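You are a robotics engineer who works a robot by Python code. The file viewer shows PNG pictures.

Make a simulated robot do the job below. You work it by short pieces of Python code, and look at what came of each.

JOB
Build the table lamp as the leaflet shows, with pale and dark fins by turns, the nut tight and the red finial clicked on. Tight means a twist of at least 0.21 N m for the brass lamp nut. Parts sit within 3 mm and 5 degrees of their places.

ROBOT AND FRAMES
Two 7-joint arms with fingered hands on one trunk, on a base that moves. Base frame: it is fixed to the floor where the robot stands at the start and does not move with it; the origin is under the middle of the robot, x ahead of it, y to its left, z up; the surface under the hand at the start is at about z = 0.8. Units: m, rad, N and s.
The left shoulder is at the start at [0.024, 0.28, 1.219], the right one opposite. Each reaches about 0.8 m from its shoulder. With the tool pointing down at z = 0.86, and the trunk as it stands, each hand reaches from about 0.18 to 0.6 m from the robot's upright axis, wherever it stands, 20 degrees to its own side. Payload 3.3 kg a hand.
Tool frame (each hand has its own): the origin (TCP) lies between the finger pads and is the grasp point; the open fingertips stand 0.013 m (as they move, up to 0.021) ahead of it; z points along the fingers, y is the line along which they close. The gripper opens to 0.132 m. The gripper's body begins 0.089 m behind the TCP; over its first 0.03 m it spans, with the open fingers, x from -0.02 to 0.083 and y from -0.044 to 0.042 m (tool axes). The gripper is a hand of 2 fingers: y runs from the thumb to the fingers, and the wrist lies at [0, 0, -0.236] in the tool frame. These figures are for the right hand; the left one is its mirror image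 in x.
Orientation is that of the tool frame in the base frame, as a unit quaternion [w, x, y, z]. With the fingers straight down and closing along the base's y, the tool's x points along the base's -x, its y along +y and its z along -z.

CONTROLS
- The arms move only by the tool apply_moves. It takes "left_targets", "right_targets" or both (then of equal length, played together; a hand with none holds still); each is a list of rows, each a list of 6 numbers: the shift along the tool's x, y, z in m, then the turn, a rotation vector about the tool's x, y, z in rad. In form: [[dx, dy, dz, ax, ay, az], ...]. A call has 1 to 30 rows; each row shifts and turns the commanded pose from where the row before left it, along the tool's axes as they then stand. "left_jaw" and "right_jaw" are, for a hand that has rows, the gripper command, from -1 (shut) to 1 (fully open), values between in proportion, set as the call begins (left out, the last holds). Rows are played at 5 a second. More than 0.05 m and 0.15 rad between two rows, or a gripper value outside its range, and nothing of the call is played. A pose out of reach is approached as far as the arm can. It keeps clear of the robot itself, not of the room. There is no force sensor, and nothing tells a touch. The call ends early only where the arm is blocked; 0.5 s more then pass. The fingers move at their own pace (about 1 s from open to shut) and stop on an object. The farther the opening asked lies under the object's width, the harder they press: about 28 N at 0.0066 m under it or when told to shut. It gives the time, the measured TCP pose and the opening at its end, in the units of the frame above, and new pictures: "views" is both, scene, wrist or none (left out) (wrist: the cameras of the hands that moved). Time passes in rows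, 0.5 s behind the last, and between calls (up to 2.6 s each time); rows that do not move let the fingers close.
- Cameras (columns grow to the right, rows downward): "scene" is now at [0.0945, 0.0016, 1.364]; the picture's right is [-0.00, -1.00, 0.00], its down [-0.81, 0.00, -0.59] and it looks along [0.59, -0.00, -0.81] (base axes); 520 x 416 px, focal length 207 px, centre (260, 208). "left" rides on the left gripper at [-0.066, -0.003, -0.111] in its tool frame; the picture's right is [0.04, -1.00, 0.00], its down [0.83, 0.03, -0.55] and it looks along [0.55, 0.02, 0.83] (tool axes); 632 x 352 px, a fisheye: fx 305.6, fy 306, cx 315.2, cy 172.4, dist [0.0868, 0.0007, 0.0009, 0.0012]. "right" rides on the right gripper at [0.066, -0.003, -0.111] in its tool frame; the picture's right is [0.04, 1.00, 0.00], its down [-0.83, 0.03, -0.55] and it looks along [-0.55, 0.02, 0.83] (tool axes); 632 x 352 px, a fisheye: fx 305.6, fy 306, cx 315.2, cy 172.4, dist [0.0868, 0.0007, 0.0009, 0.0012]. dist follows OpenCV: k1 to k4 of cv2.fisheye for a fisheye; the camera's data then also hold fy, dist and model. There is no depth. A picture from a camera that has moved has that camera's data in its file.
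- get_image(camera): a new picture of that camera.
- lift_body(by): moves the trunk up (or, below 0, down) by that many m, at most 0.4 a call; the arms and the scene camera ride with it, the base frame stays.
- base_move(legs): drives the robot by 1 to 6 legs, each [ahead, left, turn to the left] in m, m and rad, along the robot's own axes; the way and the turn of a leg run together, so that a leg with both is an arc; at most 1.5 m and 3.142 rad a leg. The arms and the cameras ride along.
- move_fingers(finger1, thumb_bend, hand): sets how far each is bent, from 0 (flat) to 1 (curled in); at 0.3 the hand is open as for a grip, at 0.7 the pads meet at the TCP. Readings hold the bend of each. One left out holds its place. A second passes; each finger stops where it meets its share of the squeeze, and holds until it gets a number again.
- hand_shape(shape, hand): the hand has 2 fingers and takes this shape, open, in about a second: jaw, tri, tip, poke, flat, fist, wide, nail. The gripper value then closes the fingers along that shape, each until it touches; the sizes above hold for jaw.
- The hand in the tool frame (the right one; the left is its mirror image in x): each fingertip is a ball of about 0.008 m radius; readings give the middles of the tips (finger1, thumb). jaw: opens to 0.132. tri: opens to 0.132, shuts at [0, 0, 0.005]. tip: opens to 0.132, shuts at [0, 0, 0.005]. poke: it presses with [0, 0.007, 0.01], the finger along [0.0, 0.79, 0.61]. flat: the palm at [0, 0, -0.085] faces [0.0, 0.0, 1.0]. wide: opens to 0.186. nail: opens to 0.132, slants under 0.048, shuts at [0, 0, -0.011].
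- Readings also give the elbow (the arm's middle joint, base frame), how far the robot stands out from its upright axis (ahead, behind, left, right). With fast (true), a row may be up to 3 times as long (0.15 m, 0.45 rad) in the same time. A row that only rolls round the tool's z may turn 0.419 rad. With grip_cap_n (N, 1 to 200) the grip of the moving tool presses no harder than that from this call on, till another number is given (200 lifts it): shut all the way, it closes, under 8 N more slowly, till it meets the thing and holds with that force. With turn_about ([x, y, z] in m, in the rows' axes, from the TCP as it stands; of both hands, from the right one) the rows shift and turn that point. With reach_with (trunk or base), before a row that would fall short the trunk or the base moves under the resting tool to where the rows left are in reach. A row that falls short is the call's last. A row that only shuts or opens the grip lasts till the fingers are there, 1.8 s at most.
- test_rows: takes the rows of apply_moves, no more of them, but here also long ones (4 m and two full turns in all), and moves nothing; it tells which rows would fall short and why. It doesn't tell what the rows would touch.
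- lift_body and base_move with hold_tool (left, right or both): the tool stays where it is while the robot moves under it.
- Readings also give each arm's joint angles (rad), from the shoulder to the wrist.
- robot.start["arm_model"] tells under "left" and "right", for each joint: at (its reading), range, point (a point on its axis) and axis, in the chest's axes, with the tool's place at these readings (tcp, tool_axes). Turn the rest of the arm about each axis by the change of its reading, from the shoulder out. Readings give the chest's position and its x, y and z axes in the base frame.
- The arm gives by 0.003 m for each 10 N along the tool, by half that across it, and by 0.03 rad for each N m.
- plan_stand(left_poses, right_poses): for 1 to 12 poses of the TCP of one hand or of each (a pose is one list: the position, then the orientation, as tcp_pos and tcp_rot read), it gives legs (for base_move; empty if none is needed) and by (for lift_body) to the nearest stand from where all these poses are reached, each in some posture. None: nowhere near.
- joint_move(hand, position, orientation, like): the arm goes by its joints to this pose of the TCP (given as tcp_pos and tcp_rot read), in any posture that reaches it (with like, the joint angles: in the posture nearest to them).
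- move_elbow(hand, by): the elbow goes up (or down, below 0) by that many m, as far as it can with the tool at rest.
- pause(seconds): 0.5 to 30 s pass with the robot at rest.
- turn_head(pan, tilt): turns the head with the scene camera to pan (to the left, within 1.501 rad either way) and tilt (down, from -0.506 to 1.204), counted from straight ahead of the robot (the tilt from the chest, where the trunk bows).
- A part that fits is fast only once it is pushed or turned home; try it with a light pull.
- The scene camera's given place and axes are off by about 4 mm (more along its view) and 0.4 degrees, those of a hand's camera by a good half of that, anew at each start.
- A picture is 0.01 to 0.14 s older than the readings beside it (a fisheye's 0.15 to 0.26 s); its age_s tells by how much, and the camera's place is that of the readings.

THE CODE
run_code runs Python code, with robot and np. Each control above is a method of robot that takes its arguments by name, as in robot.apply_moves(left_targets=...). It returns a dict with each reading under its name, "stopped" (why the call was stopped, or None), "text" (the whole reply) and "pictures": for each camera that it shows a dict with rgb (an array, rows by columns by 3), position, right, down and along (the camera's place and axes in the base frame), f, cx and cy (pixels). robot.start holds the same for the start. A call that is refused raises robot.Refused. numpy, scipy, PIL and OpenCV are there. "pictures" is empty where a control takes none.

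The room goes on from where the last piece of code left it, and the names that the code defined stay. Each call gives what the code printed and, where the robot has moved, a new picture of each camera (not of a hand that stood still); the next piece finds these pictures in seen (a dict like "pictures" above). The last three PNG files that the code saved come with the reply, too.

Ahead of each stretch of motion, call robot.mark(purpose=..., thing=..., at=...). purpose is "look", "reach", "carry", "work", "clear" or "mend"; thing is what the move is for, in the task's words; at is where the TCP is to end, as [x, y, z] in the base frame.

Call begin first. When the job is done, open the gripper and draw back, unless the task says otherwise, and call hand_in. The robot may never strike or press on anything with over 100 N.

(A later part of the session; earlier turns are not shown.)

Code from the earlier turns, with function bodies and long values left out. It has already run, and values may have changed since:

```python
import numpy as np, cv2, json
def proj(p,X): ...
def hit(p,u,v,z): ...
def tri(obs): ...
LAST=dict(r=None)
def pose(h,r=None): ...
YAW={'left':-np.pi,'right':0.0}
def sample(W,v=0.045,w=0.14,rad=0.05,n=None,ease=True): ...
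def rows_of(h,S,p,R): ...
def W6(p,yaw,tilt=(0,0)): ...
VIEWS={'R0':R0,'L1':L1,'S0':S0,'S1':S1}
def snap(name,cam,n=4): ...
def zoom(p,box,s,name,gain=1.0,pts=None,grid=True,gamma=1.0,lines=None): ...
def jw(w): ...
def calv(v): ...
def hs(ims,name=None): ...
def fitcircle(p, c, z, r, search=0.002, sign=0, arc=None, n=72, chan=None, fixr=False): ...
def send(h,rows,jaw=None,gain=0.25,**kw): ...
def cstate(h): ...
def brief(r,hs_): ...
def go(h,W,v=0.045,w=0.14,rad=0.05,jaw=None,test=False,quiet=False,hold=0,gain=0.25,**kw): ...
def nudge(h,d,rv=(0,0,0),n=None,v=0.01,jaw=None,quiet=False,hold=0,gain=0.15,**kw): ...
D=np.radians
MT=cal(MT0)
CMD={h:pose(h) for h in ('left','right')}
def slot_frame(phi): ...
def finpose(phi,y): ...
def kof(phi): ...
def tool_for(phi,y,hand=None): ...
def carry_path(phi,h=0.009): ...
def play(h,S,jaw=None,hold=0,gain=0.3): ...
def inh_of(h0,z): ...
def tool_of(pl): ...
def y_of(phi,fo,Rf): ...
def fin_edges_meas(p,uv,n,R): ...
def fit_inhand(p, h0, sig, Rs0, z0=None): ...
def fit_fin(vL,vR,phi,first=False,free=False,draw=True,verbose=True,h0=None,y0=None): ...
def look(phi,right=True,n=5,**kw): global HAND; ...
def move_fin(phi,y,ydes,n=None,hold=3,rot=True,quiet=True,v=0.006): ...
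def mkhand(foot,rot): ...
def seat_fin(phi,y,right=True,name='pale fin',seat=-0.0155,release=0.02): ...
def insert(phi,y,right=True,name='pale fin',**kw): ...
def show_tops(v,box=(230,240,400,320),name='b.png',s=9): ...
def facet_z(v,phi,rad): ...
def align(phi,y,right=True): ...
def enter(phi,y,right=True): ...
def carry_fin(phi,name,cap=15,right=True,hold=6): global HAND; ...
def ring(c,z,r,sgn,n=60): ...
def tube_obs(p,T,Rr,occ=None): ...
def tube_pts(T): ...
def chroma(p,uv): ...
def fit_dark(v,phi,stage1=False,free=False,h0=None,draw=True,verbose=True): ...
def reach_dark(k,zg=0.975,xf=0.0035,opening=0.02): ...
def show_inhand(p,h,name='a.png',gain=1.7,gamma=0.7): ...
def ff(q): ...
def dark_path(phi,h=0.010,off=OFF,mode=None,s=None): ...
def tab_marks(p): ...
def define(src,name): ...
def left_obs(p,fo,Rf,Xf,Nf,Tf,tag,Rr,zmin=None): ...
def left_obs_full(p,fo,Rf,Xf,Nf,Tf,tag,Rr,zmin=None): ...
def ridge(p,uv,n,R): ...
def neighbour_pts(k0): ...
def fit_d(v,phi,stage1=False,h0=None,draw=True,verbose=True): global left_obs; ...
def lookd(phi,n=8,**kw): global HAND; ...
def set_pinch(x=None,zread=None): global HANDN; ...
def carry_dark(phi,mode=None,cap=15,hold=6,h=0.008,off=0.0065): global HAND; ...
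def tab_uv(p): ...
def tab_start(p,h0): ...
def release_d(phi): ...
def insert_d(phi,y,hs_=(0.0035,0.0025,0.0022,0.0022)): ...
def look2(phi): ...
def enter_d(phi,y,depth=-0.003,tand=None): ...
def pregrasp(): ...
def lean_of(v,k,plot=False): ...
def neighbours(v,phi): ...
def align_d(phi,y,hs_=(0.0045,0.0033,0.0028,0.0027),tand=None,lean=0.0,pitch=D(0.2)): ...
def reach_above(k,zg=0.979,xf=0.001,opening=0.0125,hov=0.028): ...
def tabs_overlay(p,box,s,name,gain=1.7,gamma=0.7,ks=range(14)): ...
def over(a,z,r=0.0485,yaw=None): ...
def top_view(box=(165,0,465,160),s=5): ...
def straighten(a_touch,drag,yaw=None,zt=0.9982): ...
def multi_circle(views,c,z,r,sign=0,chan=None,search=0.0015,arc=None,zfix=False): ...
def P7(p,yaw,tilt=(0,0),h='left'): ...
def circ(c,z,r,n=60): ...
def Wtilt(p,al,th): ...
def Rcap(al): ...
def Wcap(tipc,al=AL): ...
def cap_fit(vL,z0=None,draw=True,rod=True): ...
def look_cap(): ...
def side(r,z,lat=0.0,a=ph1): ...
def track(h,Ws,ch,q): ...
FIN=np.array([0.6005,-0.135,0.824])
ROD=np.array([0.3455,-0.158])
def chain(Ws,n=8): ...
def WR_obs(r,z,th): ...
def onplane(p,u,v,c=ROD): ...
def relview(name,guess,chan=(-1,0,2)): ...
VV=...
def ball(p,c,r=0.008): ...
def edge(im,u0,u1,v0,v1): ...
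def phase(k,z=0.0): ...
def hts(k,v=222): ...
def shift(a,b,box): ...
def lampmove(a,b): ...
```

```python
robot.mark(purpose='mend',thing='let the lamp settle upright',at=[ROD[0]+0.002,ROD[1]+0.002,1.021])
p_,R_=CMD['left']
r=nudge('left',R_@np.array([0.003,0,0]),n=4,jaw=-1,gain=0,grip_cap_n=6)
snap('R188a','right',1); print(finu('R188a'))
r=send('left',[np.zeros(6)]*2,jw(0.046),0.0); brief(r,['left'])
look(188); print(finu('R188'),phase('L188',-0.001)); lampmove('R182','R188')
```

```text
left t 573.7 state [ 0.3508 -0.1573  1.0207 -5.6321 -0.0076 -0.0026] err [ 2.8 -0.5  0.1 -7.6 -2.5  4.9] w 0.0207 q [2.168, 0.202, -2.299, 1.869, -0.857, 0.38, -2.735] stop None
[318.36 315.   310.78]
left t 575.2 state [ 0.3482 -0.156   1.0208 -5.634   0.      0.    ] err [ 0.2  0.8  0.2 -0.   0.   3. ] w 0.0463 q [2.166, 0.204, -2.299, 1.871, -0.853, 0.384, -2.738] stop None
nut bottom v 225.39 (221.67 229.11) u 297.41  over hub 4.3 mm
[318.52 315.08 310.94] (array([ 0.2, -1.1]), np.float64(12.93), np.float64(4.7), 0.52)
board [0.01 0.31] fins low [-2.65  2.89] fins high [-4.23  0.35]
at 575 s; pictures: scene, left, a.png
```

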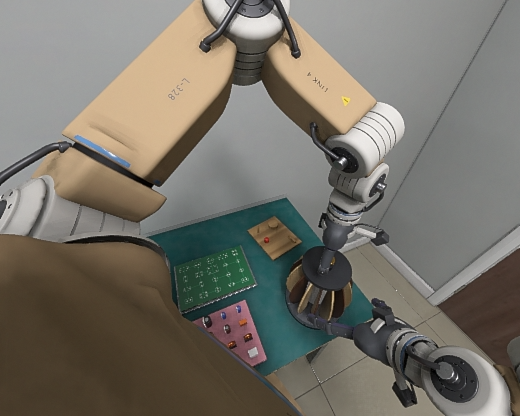

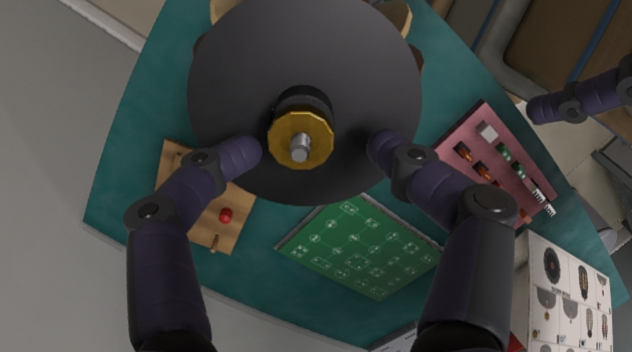

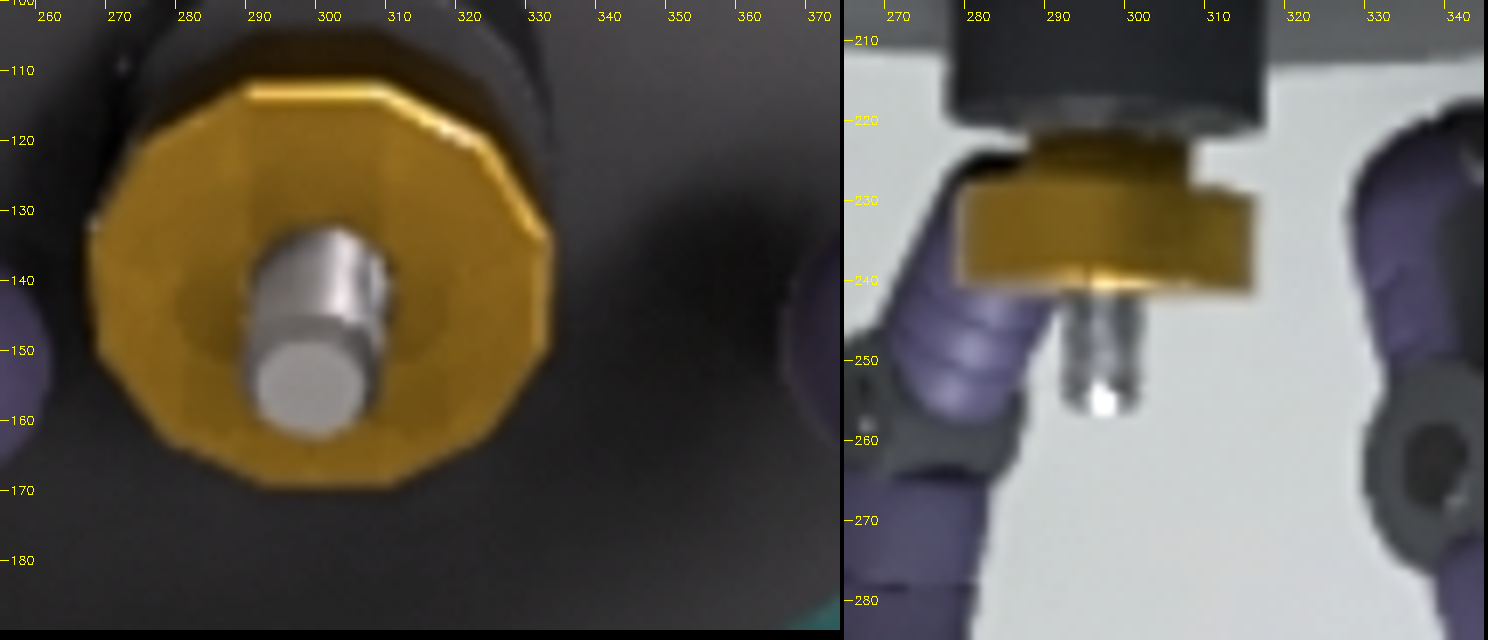

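```python
def nutpose(k,guess=(0,0),z=-0.001):
    p=dict(MT); p['rgb']=VIEWS[k]['rgb']; o=np.array(MT['position']); g=np.r_[guess,z]
    for i in range(3):
        c,rr,ph,e=poly_fit(p,g[:2],g[2],0.01335,sign=0,search=0.002 if i==0 else 0.001); g=o+(np.r_[c,g[2]]-o)*0.01335/rr
    return g,ph,e
p=dict(MT); p['rgb']=VIEWS['L188']['rgb']; g0=hit(p,300.5,141.5,-0.001); print(g0)
for k,gs in (('L178',(0,0)),('L182',(0,0)),('L188',g0[:2])): print(k,nutpose(k,gs))
g,ph,e=nutpose('L188',g0[:2]); p_,R_=CMD['left']; print(p_+R_@g, pose('left')[0]+pose('left')[1]@g)
pr=calv('R188'); print(onplane(pr,297.2,256.6),onplane(pr,297.6,219.5))
a=zoom(VIEWS['R182'],(190,0,430,270),2.5,None,1.6); b=zoom(VIEWS['R188'],(190,0,430,270),2.5,None,1.6); hs([a,b],'b.png')
snap('S188','scene'); hs([zoom(VIEWS[k],(270,240,370,340),6,None,1.5) for k in ('S182','S188')],'c.png')
```

```text
[-0.0071  0.0056 -0.001 ]
L178 (array([-0.0014, -0.0001, -0.0011]), np.float64(3.638217280019225), 0.0677832345110669)
L182 (array([-0.0009, -0.0002, -0.0024]), np.float64(25.55622992376092), 0.07232640479780134)
L188 (array([-0.0078,  0.0054, -0.003 ]), np.float64(1.9552466027549362), 0.06526332337462859)
[ 0.345  -0.1658  1.0236] [ 0.3452 -0.165   1.0238]
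[ 0.3446 -0.1616  1.033 ] [ 0.3444 -0.1622  1.0058]
at 575 s; pictures: b.png, c.png
```

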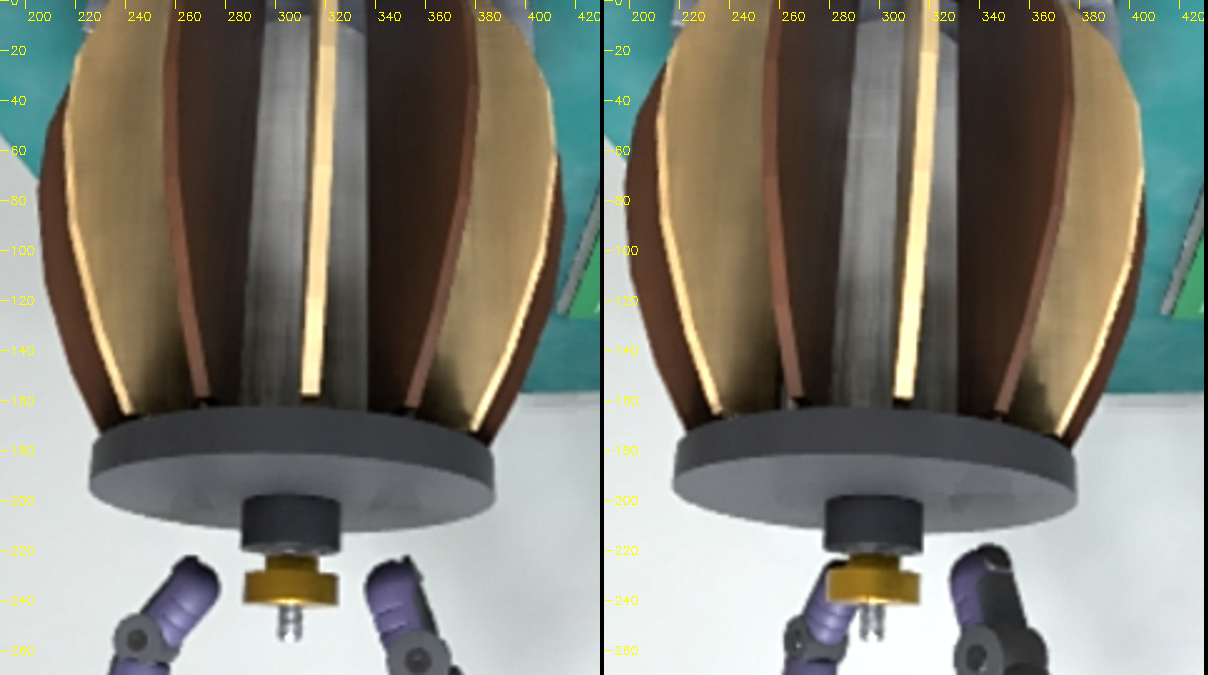

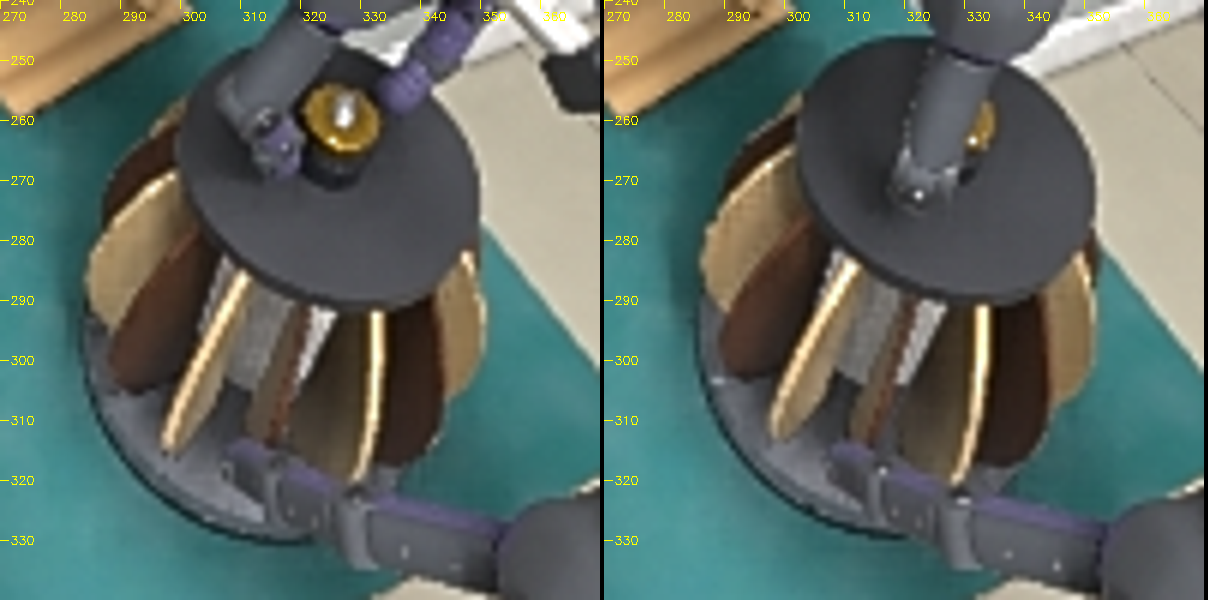

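```python
robot.mark(purpose='work',thing='check the twist of the brass lamp nut',at=[0.3462,-0.165,1.0205])
RODC=np.array([0.3462,-0.1650]); s=cstate('left')
S=sample([s,W6([*RODC,1.0207],s[3]+D(12))],v=0.004,w=0.14); pre=[np.array(x) for x in rows_of('left',S,*CMD['left'])]; print(len(pre))
YAW['left']=s[3]+D(12)
r=roll(D(81),0.0,pre=pre,hold=2)
look(189)
define('''
def nutpose(k,guess=(0,0),z=0.001,R0=0.0137,arcs=None):
    p=dict(MT); p['rgb']=VIEWS[k]['rgb']; o=np.array(MT['position']); g=np.r_[guess,z]
    for i in range(3):
        c,rr,ph,e=poly_fit(p,g[:2],g[2],R0,sign=0,search=0.002 if i==0 else 0.001,arcs=arcs); g=o+(np.r_[c,g[2]]-o)*R0/rr
    return np.round(g,4),round(ph,1),round(e,2)
''','nutpose')
print(nutpose('L189'))
```

```text
4
left t 577.5 state [ 0.3466 -0.1643  1.0204 -4.0081  0.0008  0.0018] err [ 0.4  0.7 -0.3  0.8  1.8  5.7] w 0.0462 q [2.025, 0.267, -2.087, 1.791, -1.098, 0.335, -1.211] stop None
-229.97372682804792 [[0.0007, 0.0305, 0.0048], [-0.0001, -0.0309, 0.0054]]
nut bottom v 225.23 (221.48 228.98) u 297.87  over hub 4.2 mm
(array([ 0.0035, -0.0017,  0.0052]), np.float64(4.5), 0.12)
at 578 s; pictures: scene, left, a.png
```

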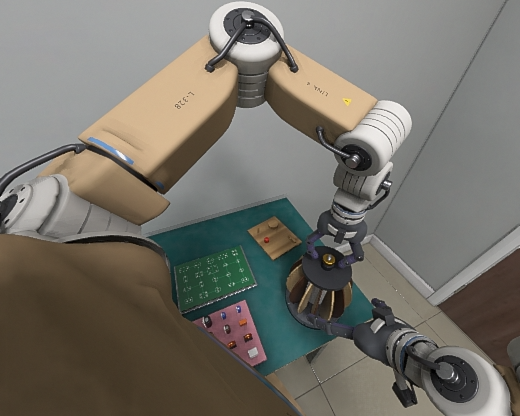

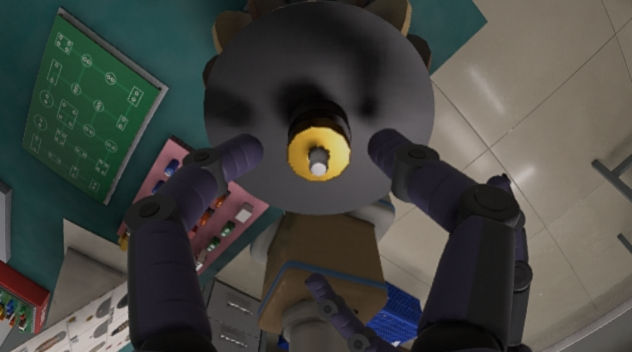

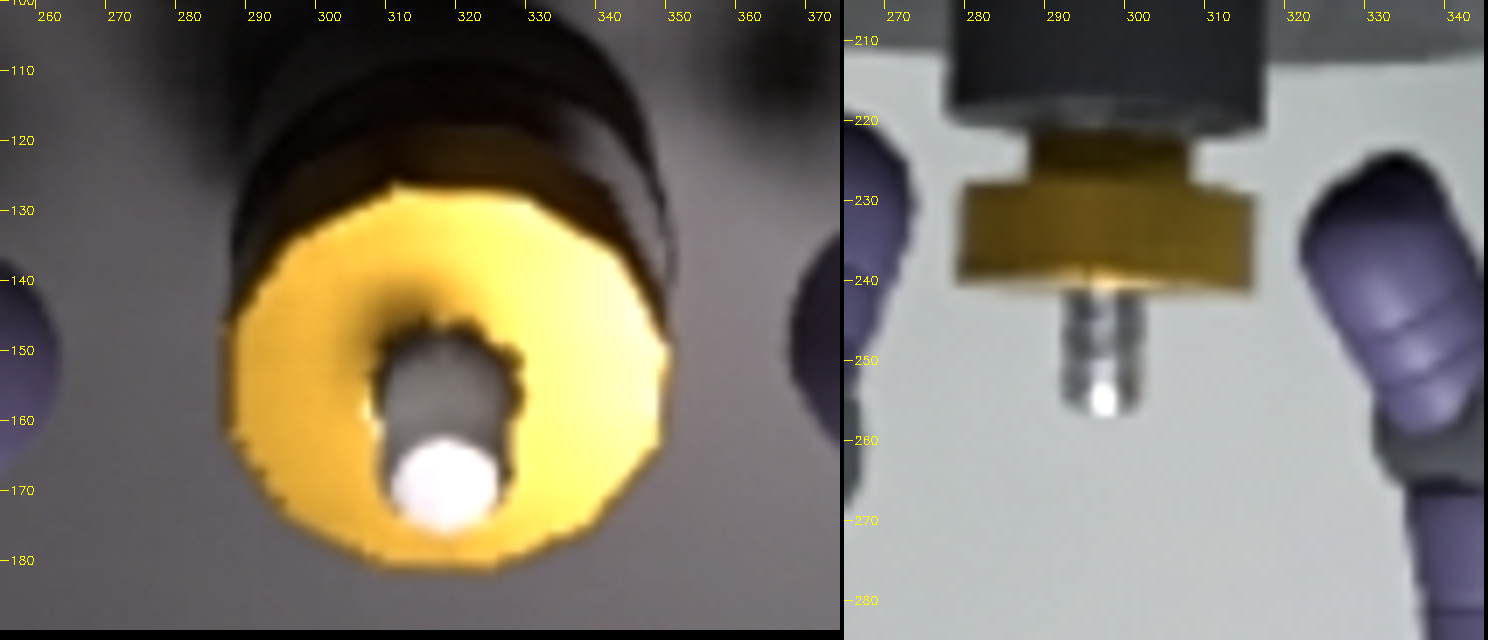

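```python
p_,R_=CMD['left']
r=nudge('left',R_@np.array([0.0002,-0.0013,0]),n=2,gain=0,quiet=True)
r=send('left',[np.zeros(6)]*2,-1,0.0,grip_cap_n=28); brief(r,['left']); print(r['left_fingertips'])
look(190); print(phase('L190',0.0)); lampmove('R189','R190')
```

```text
left t 580.0 state [ 0.3455 -0.1639  1.0205 -4.0134  0.0027  0.001 ] err [ 0.4  1.8 -0.2  2.7  1.   0.4] w 0.0232 q [2.023, 0.262, -2.089, 1.789, -1.096, 0.333, -1.216] stop None
[[0.0, 0.0183, 0.0043], [-0.0001, -0.0176, 0.0046]]
nut bottom v 224.51 (221.38 227.64) u 301.36  over hub 3.7 mm
(array([1. , 0.2]), np.float64(13.24), np.float64(3.8), 0.05)
board [ 0.19 -0.01] fins low [0.25 0.15] fins high [0.33 0.05]
at 580 s; pictures: scene, left, a.png
```

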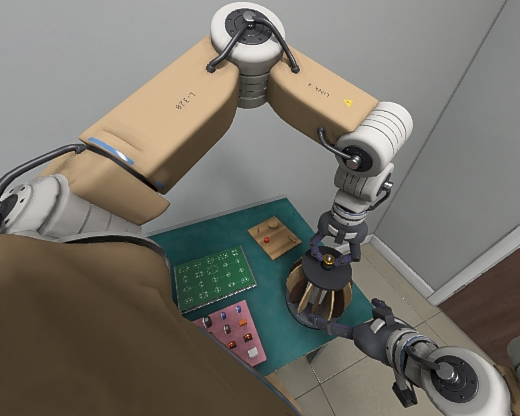

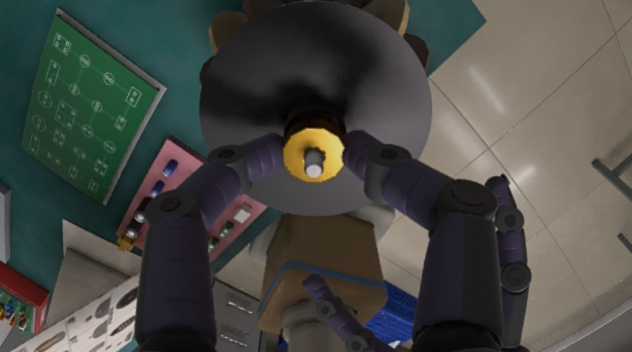

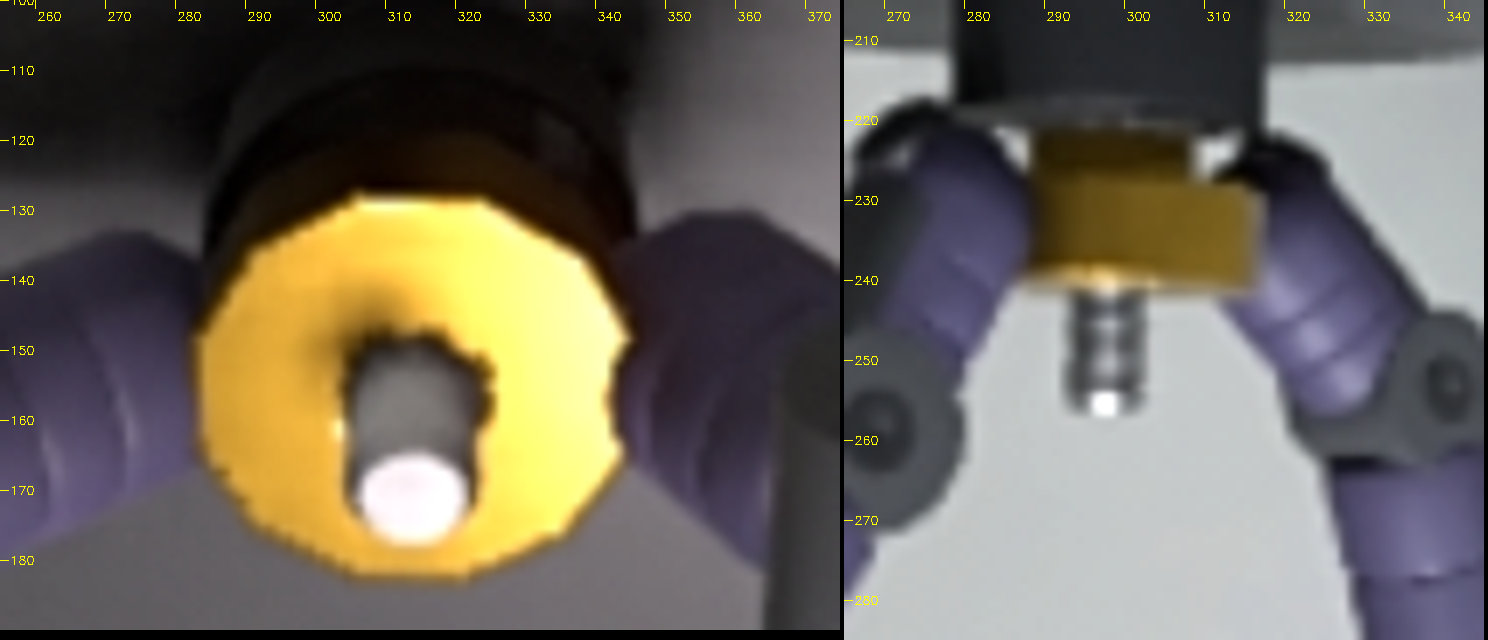

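```python
rows=[np.r_[0,0,0.0007,0,0,0]]+[np.r_[0,0,0.0001,0,0,D(10)/3]]*3
YAW['left']-=D(10); r=send('left',rows,None,0.0); brief(r,['left']); print(r['left_fingertips'])
look(191); print(phase('L191',0.0),finu('R190'),finu('R191')); lampmove('R190','R191')
```

```text
left t 581.1 state [ 0.3452 -0.1639  1.0203 -4.1816  0.0055  0.0015] err [0.1 1.8 0.6 5.5 1.5 6.7] w 0.0227 q [2.032, 0.253, -2.107, 1.785, -1.079, 0.346, -1.381] stop None
[[0.0, 0.0183, 0.0043], [0.0, -0.0166, 0.0044]]
nut bottom v 224.46 (221.36 227.57) u 302.58  over hub 3.6 mm
(array([1. , 0.6]), np.float64(13.35), np.float64(27.6), 0.11) [318.91 315.4  311.36] [318.45 315.03 310.86]
board [-0.16  0.04] fins low [-0.29 -0.23] fins high [-0.41 -0.01]
at 581 s; pictures: scene, left, a.png
```

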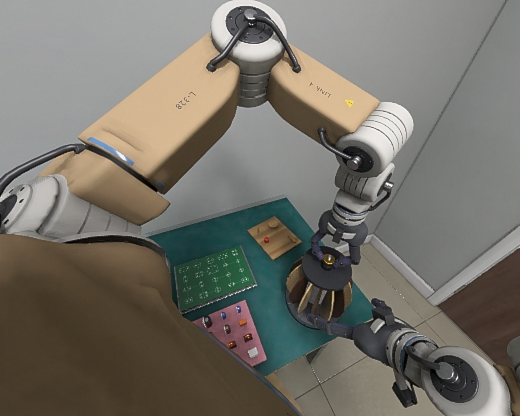

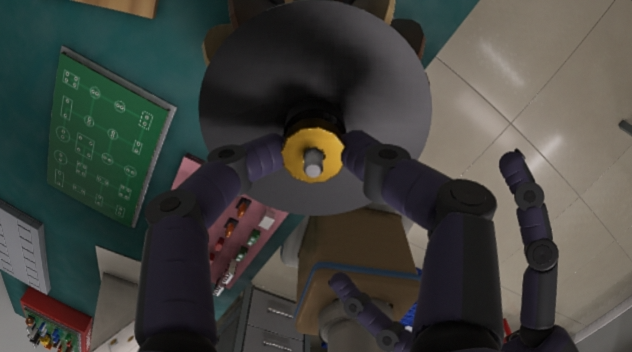

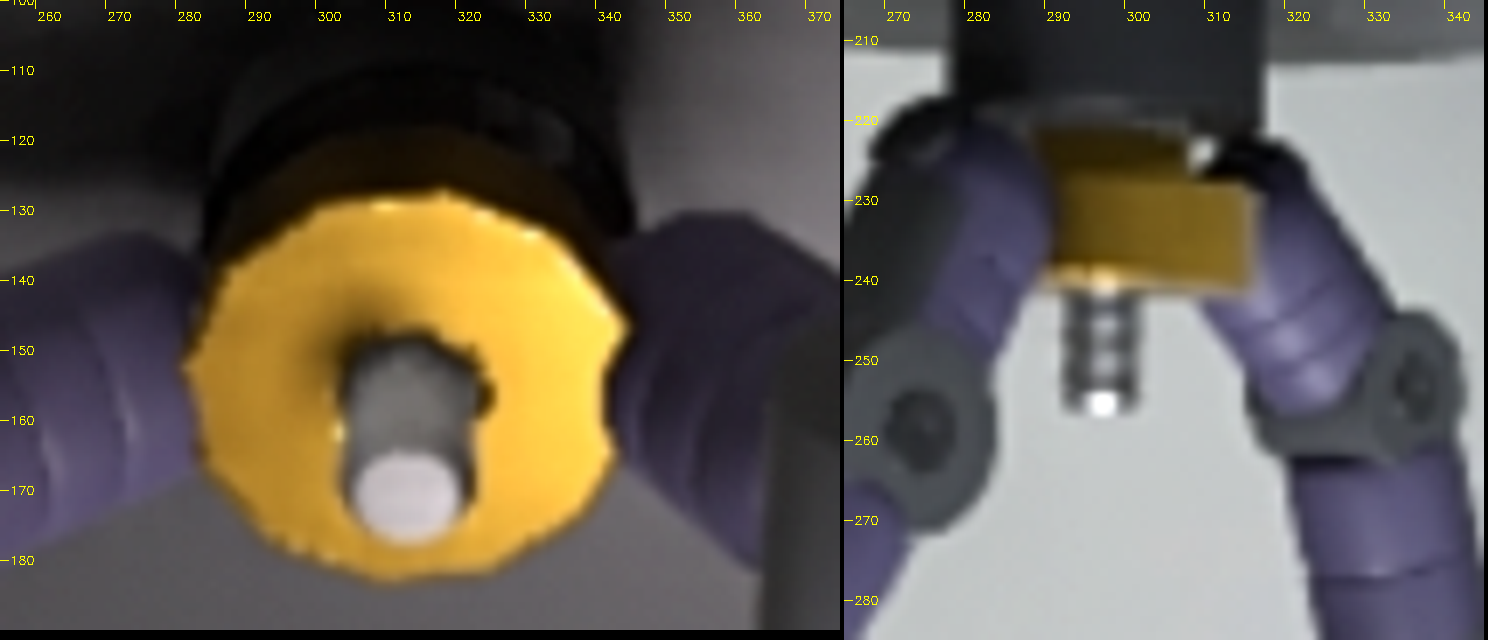

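```python
define('''
def yaw_between(a,b,guess,zt=0.217):
    # rotation of the tool about its z between two left pictures, from table-plane features
    pa=dict(MT); A=cv2.resize(cv2.cvtColor(VIEWS[a]['rgb'],cv2.COLOR_RGB2GRAY),None,fx=2,fy=2,interpolation=cv2.INTER_CUBIC); B=cv2.resize(cv2.cvtColor(VIEWS[b]['rgb'],cv2.COLOR_RGB2GRAY),None,fx=2,fy=2,interpolation=cv2.INTER_CUBIC)
    sift=cv2.SIFT_create(4000,contrastThreshold=0.01); ka,da=sift.detectAndCompute(A,None); kb,db=sift.detectAndCompute(B,None)
    m=[x for x,y in cv2.BFMatcher().knnMatch(da,db,k=2) if x.distance<0.8*y.distance]
    U=np.array([(np.array(ka[x.queryIdx].pt)+0.5)/2 for x in m]); V=np.array([(np.array(kb[x.trainIdx].pt)+0.5)/2 for x in m])
    Da=np.array([ray(pa,*u)[1] for u in U]); Db=np.array([ray(pa,*u)[1] for u in V]); o=np.array(MT['position'])
    ok=(Da[:,2]>0.2)&(Db[:,2]>0.2); Da,Db,U,V=Da[ok],Db[ok],U[ok],V[ok]
    Xa=o+Da*((zt-o[2])/Da[:,2:3])
    def res(x): return proj(pa,(Xa-[x[3],x[4],x[5]])@Rot.from_rotvec(x[:3]).as_matrix())-V
    x=np.r_[0,0,guess,0,0,0]; k=np.linalg.norm(res(x),axis=1)<6
    for th in (3,1.5,0.8):
        x=least_squares(lambda x:np.r_[res(x)[k].ravel(),x[3:]*1e3*0.5,x[:2]*200],x,loss='cauchy',f_scale=0.4,x_scale=1e-3).x; k=np.linalg.norm(res(x),axis=1)<th
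    return x,int(k.sum()),float(np.median(np.linalg.norm(res(x)[k],axis=1)))
''','yaw_between')
for a,b,g in (('L189','L190',0),('L190','L191',10),('L187','L188',0),('L185','L186',22),('L186','L187',22),('L186','L188',22),('L188','L181',6),('L181','L180',0),('L181','L179',0),('L190','L184',4)):
    x,n,e=yaw_between(a,b,D(g)); print(a,b,'lag mrad %.1f'%((D(g)-x[2])*1e3),np.round(x*1e3,1),n,round(e,2))
```

```text
L189 L190 lag mrad -1.0 [-0.1  0.7  1.   0.2 -2.   1.2] 391 0.29
L190 L191 lag mrad 24.5 [  0.4   3.5 150.1  -0.4  -0.1  -0.4] 195 0.23
L187 L188 lag mrad -7.6 [ 4.6 -3.6  7.6  0.1 -2.1  0. ] 264 0.34
L185 L186 lag mrad -19.1 [  9.2   3.9 403.1   0.4  -0.2  -1.8] 31 0.5
L186 L187 lag mrad -5.6 [-16.5  -2.1 389.6   1.7   1.9   0.6] 69 0.36
L186 L188 lag mrad -11.9 [ -8.1  -1.1 395.9   2.6   1.2   2.7] 83 0.28
L188 L181 lag mrad 12.5 [ 1.4 -2.1 92.2 -2.   2.6 -0.4] 201 0.37
L181 L180 lag mrad -2.8 [ 1.7  1.4  2.8 -0.4  0.2 -1.5] 428 0.32
L181 L179 lag mrad -5.8 [ 1.8 -0.2  5.8 -1.  -0.5 -2.4] 348 0.33
L190 L184 lag mrad 6.0 [ 0.7 17.4 63.8  4.3 -2.3  3.1] 20 0.53
at 581 s; pictures: none, as the robot has not moved
```

```python
rows=[np.r_[0,0,0.0001,0,0,D(10)/3]]*3
YAW['left']-=D(10); r=send('left',rows,None,0.0); brief(r,['left']); print(r['left_fingertips'])
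look(192); print(phase('L192',0.0),finu('R192')); lampmove('R190','R192')
x,n,e=yaw_between('L190','L192',D(20)); print('turn in picture',np.degrees(x[2]),n,e)
```

```text
left t 582.0 state [ 0.3454 -0.1641  1.0202 -4.3498  0.0005 -0.0028] err [ 0.3  1.6  0.8  0.5 -2.8 13.1] w 0.023 q [2.054, 0.243, -2.143, 1.799, -1.037, 0.349, -1.532] stop None
[[0.0, 0.0183, 0.0043], [0.0, -0.0166, 0.0044]]
nut bottom v 224.47 (221.37 227.57) u 304.03  over hub 3.7 mm
(array([1.3, 0.5]), np.float64(13.47), np.float64(17.4), 0.09) [318.54 315.09 310.93]
board [-0.13 -0.07] fins low [-0.23 -0.42] fins high [-0.31 -0.22]
turn in picture 18.860266196065943 119 0.2736765553101302
at 582 s; pictures: scene, left, a.png
```

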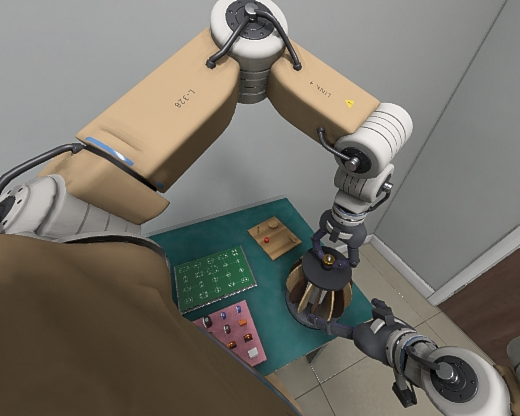

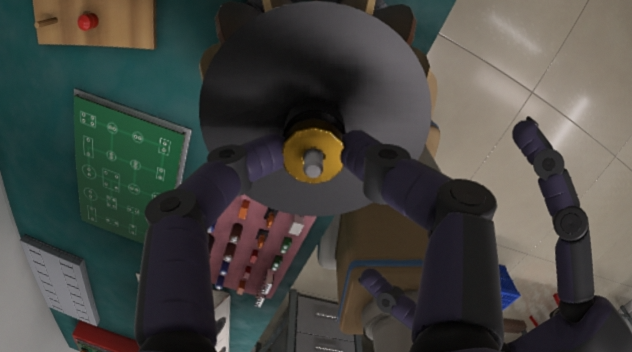

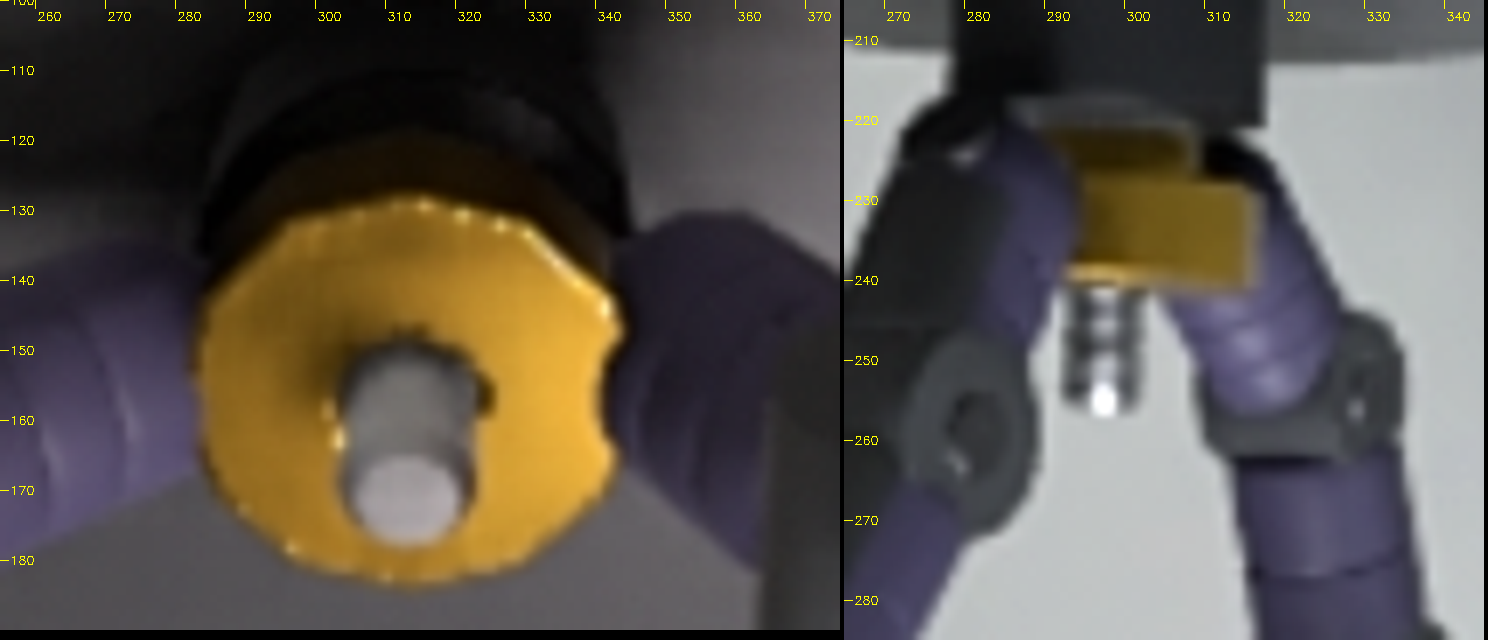

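```python
robot.mark(purpose='clear',thing='brass lamp nut',at=[0.346,-0.165,1.06])
r=send('left',[np.zeros(6)],jw(0.042),0.0); brief(r,['left'])
look(193); print(phase('L193',0.0),finu('R193')); lampmove('R190','R193')
x,n,e=yaw_between('L190','L193',D(20)); print('turn in picture',np.degrees(x[2]),n,e)
# the finial in earlier views
ims=[]
for k in ('L152','L155','L165'):
    p=calv(k); u,v=proj(p,FIN)[0].astype(int); ims.append(zoom(p,(u-40,max(v-45,0),u+40,v+35),6,None,1.4))
hs(ims,'b.png')
```

```text
left t 583.0 state [ 0.3458 -0.1637  1.02   -4.3598  0.      0.    ] err [ 0.7  2.   0.6  0.  -0.   3.1] w 0.0436 q [2.054, 0.244, -2.143, 1.799, -1.037, 0.349, -1.539] stop None
nut bottom v 225.06 (221.95 228.16) u 302.28  over hub 4.1 mm
(array([ 1.4, -0. ]), np.float64(13.42), np.float64(15.3), 0.13) [318.52 315.14 310.96]
board [-0.11  0.02] fins low [-0.27 -0.21] fins high [-0.36  0.09]
turn in picture 19.660844885081932 115 0.31468699552802665
at 583 s; pictures: scene, left, a.png, b.png
```

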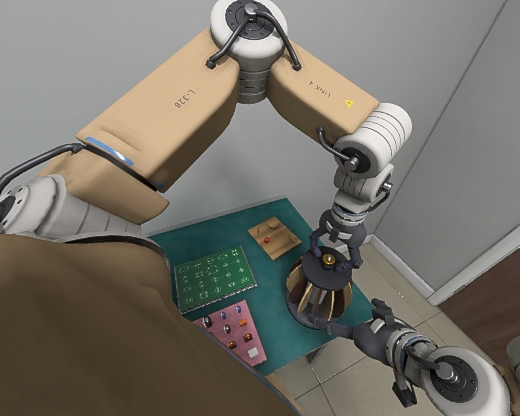

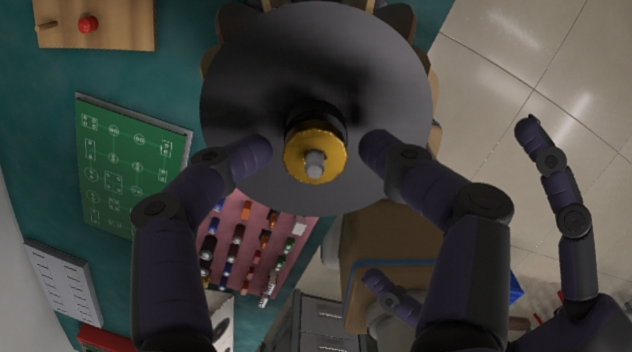

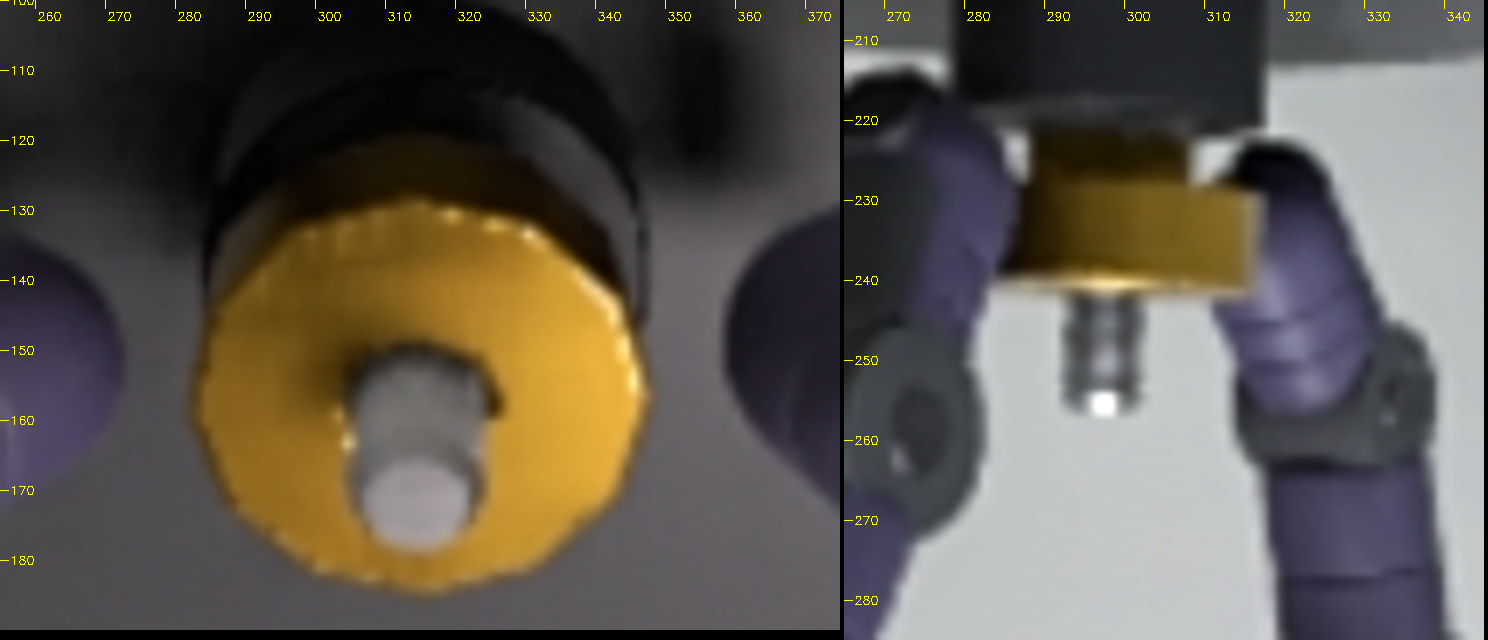

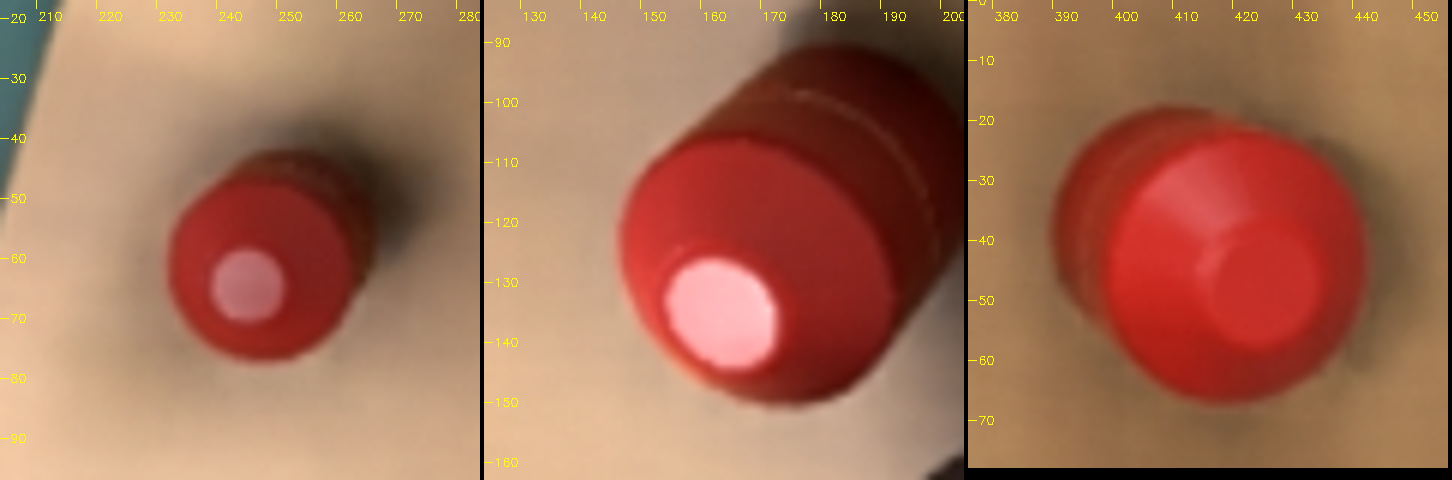

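```python
Xf,res=tri([(VV['L152'],245.3,64.6),(VV['L155'],163.6,135.2)]); print(Xf,res)
q=VV['L155']; q2=VV['L152']
print(fitcircle(q,Xf,Xf[2],0.0037,0.001,-1))
L=[]; L2=[]
for z,rr in ((Xf[2],0.0037),(Xf[2]-0.006,0.009),(Xf[2]-0.0165,0.009),(-0.0014,0.009)):
    L.append(proj(q,circ(Xf,z,rr))); L2.append(proj(q2,circ(Xf,z,rr)))
hs([zoom(q,(135,80,215,160),9,None,1.4,lines=L),zoom(q2,(220,30,280,90),9,None,1.4,lines=L2)],'a.png')
for k,uv in (('L152',(245.3,64.6)),('L165',(425.3,47.8))): print(k,hit(calv(k),*uv,0.8097+Xf[2]))
```

```text
[-0.01    0.0569  0.0187] [array([0.2, 0.2]), array([-0.3, -0.3])]
(array([-0.0102,  0.0567]), np.float64(0.0034620881039302506), 0.04969689254408464)
L152 [ 0.6011 -0.1361  0.8284]
L165 [ 0.6026 -0.1357  0.8284]
at 583 s; pictures: a.png
```

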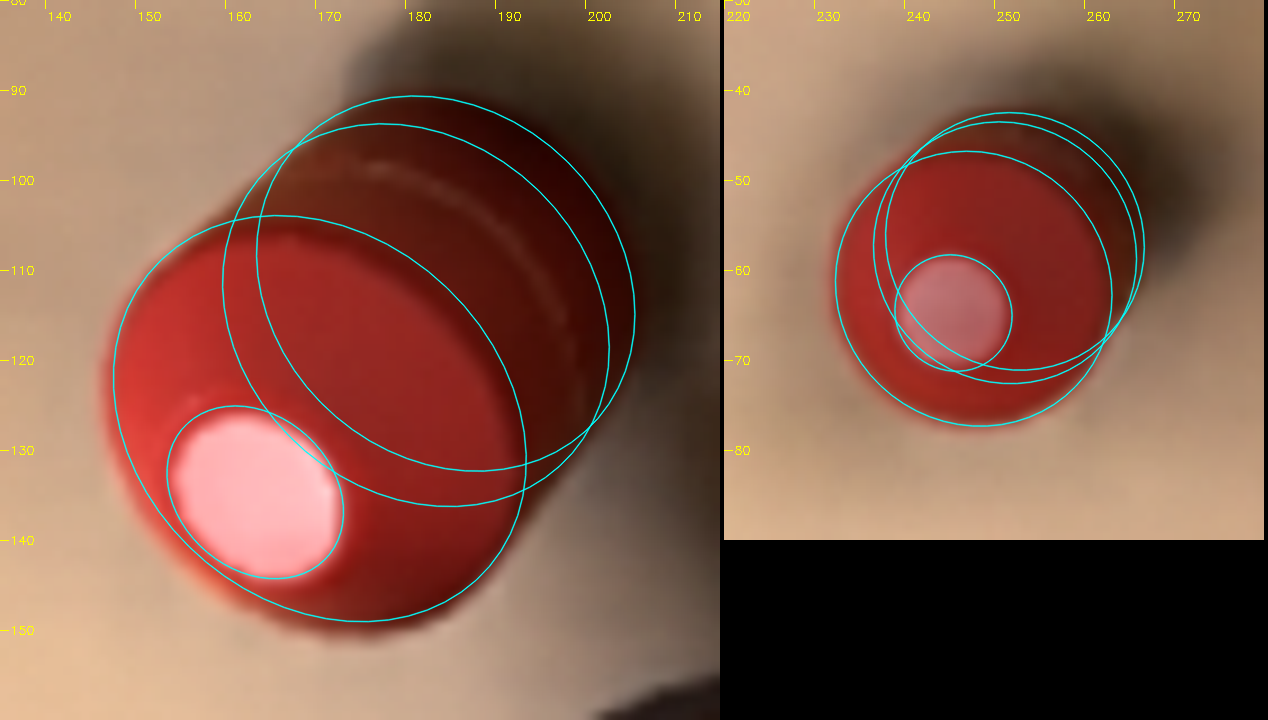

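```python
FIN=np.array([0.6012,-0.1358,0.8284]); PSI=D(-172)
robot.mark(purpose='reach',thing='red finial',at=[FIN[0],FIN[1],0.825])
s=cstate('left')
W=[W6([s[0],s[1],1.075],s[3]),W6([0.50,-0.15,1.06],D(-210)),W6([FIN[0],FIN[1],0.93],PSI),W6([FIN[0],FIN[1],0.848],PSI)]
if go('left',W,v=0.033,w=0.14,rad=[0.02,0.07,0.04],test=True):
    r=go('left',W,v=0.033,w=0.14,rad=[0.02,0.07,0.04],hold=2,jaw=jw(0.038))
    print(r['left_fingertips'])
snap('L194','left'); snap('R194','right'); p=calv('L194')
zoom(p,(265,85,365,185),9,'a.png',1.4,lines=[proj(p,circ(FIN,FIN[2],0.0035)),proj(p,circ(FIN,FIN[2]-0.005,0.009))])
zoom(calv('R194'),(265,195,335,275),10,'b.png',1.4)
```

```text
16 rows every row is in reach
left t 587.4 state [ 0.6014 -0.1346  0.8488 -2.9954 -0.0001  0.002 ] err [ 0.2  1.2  0.8 -0.1  2.   6.6] w 0.0384 q [1.532, 0.738, -2.149, 1.251, -0.972, 0.147, -1.126] stop None
[[0.0004, 0.0272, 0.0048], [-0.0002, -0.0282, 0.0034]]
at 587 s; pictures: scene, left, a.png, b.png
```

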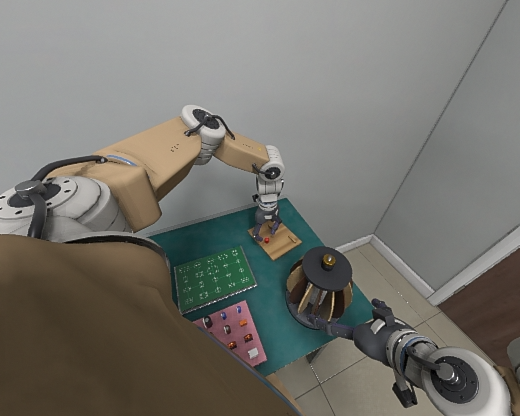

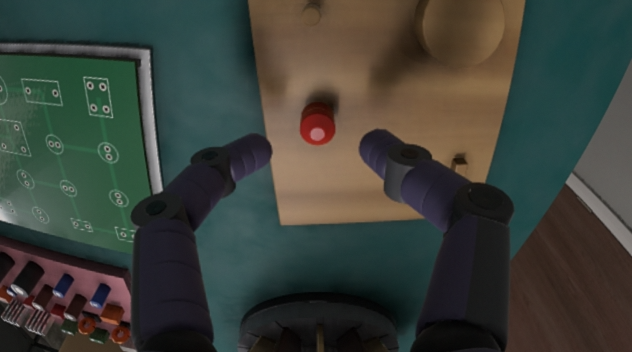

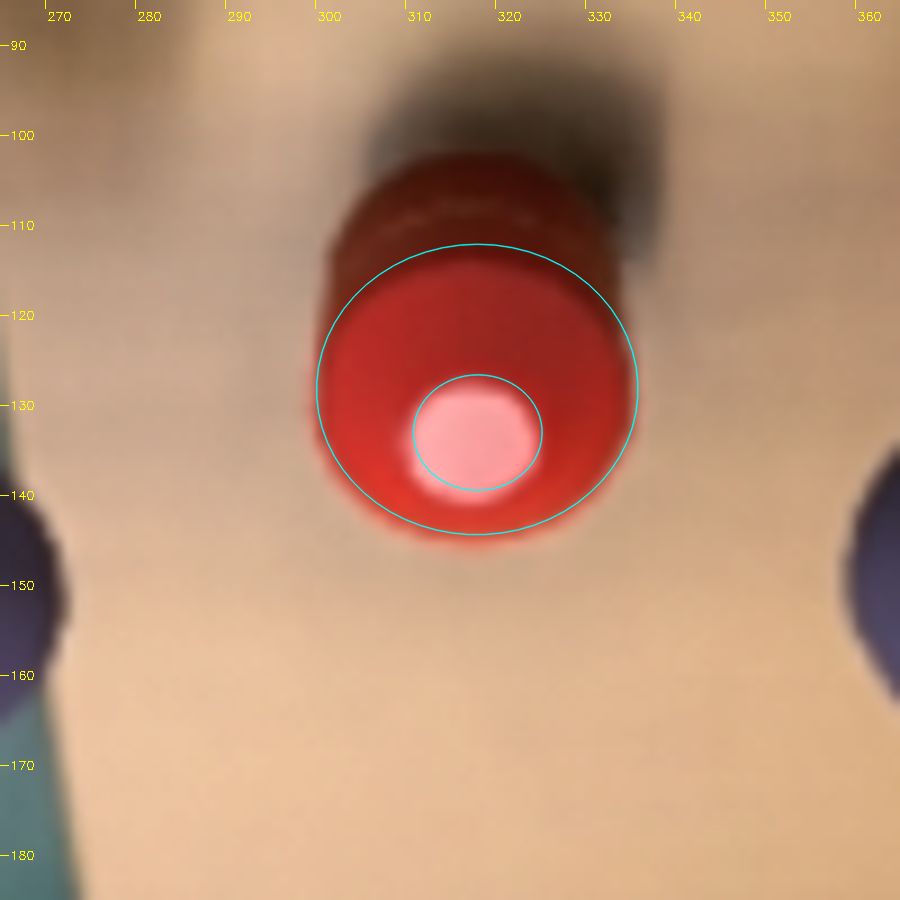

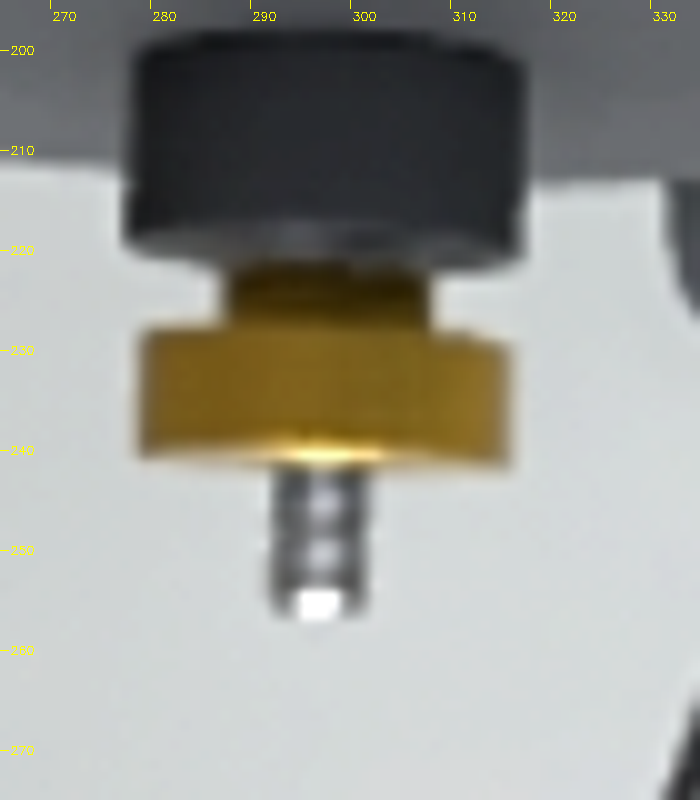

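```python
pm,Rm=tool_of(p); Xw=hit(p,317.3,134.6,0.8284); ft=Rm.T@(Xw-pm); print(pm,ft)
mid=np.mean(LAST['r']['left_fingertips'],0); d=Rm@np.r_[(ft-mid)[:2],0]; print(d)
zc=0.8254-pm[2]
r=nudge('left',d*0.8+[0,0,zc],n=6,hold=2,gain=0); print(r['left_fingertips'])
snap('L195','left'); p=dict(MT); p['rgb']=VIEWS['L195']['rgb']
print(ring_in_tool('L195',[0,0,0.002],R0=0.009,sign=-1,chan=(1,-1,-1),search=0.002,arc=(D(-80),D(80))))
zt=pose('left')[0][2]-0.8284
zoom(p,(255,100,375,200),8,'a.png',1.4,lines=[proj(p,circ([0,0],zt,0.0035)),proj(p,circ([0,0],zt+0.005,0.009)),proj(p,circ([0,0],zt+0.020,0.009))])
```

```text
[ 0.6015 -0.1342  0.8499] [ 0.0012 -0.0011  0.0215]
[-0.001  -0.0007  0.    ]
left t 589.1 state [ 0.6004 -0.1353  0.8261 -2.9954 -0.0001  0.002 ] err [-0.   0.8  2.4 -0.1  1.5  4.9] w 0.0384 q [1.461, 0.703, -2.154, 1.176, -0.92, 0.152, -1.143] stop None
[[0.0004, 0.0272, 0.0048], [-0.0002, -0.0282, 0.0034]]
(array([ 0.001 , -0.0008,  0.0027]), 0.042759380249380585)
at 589 s; pictures: scene, left, a.png
```

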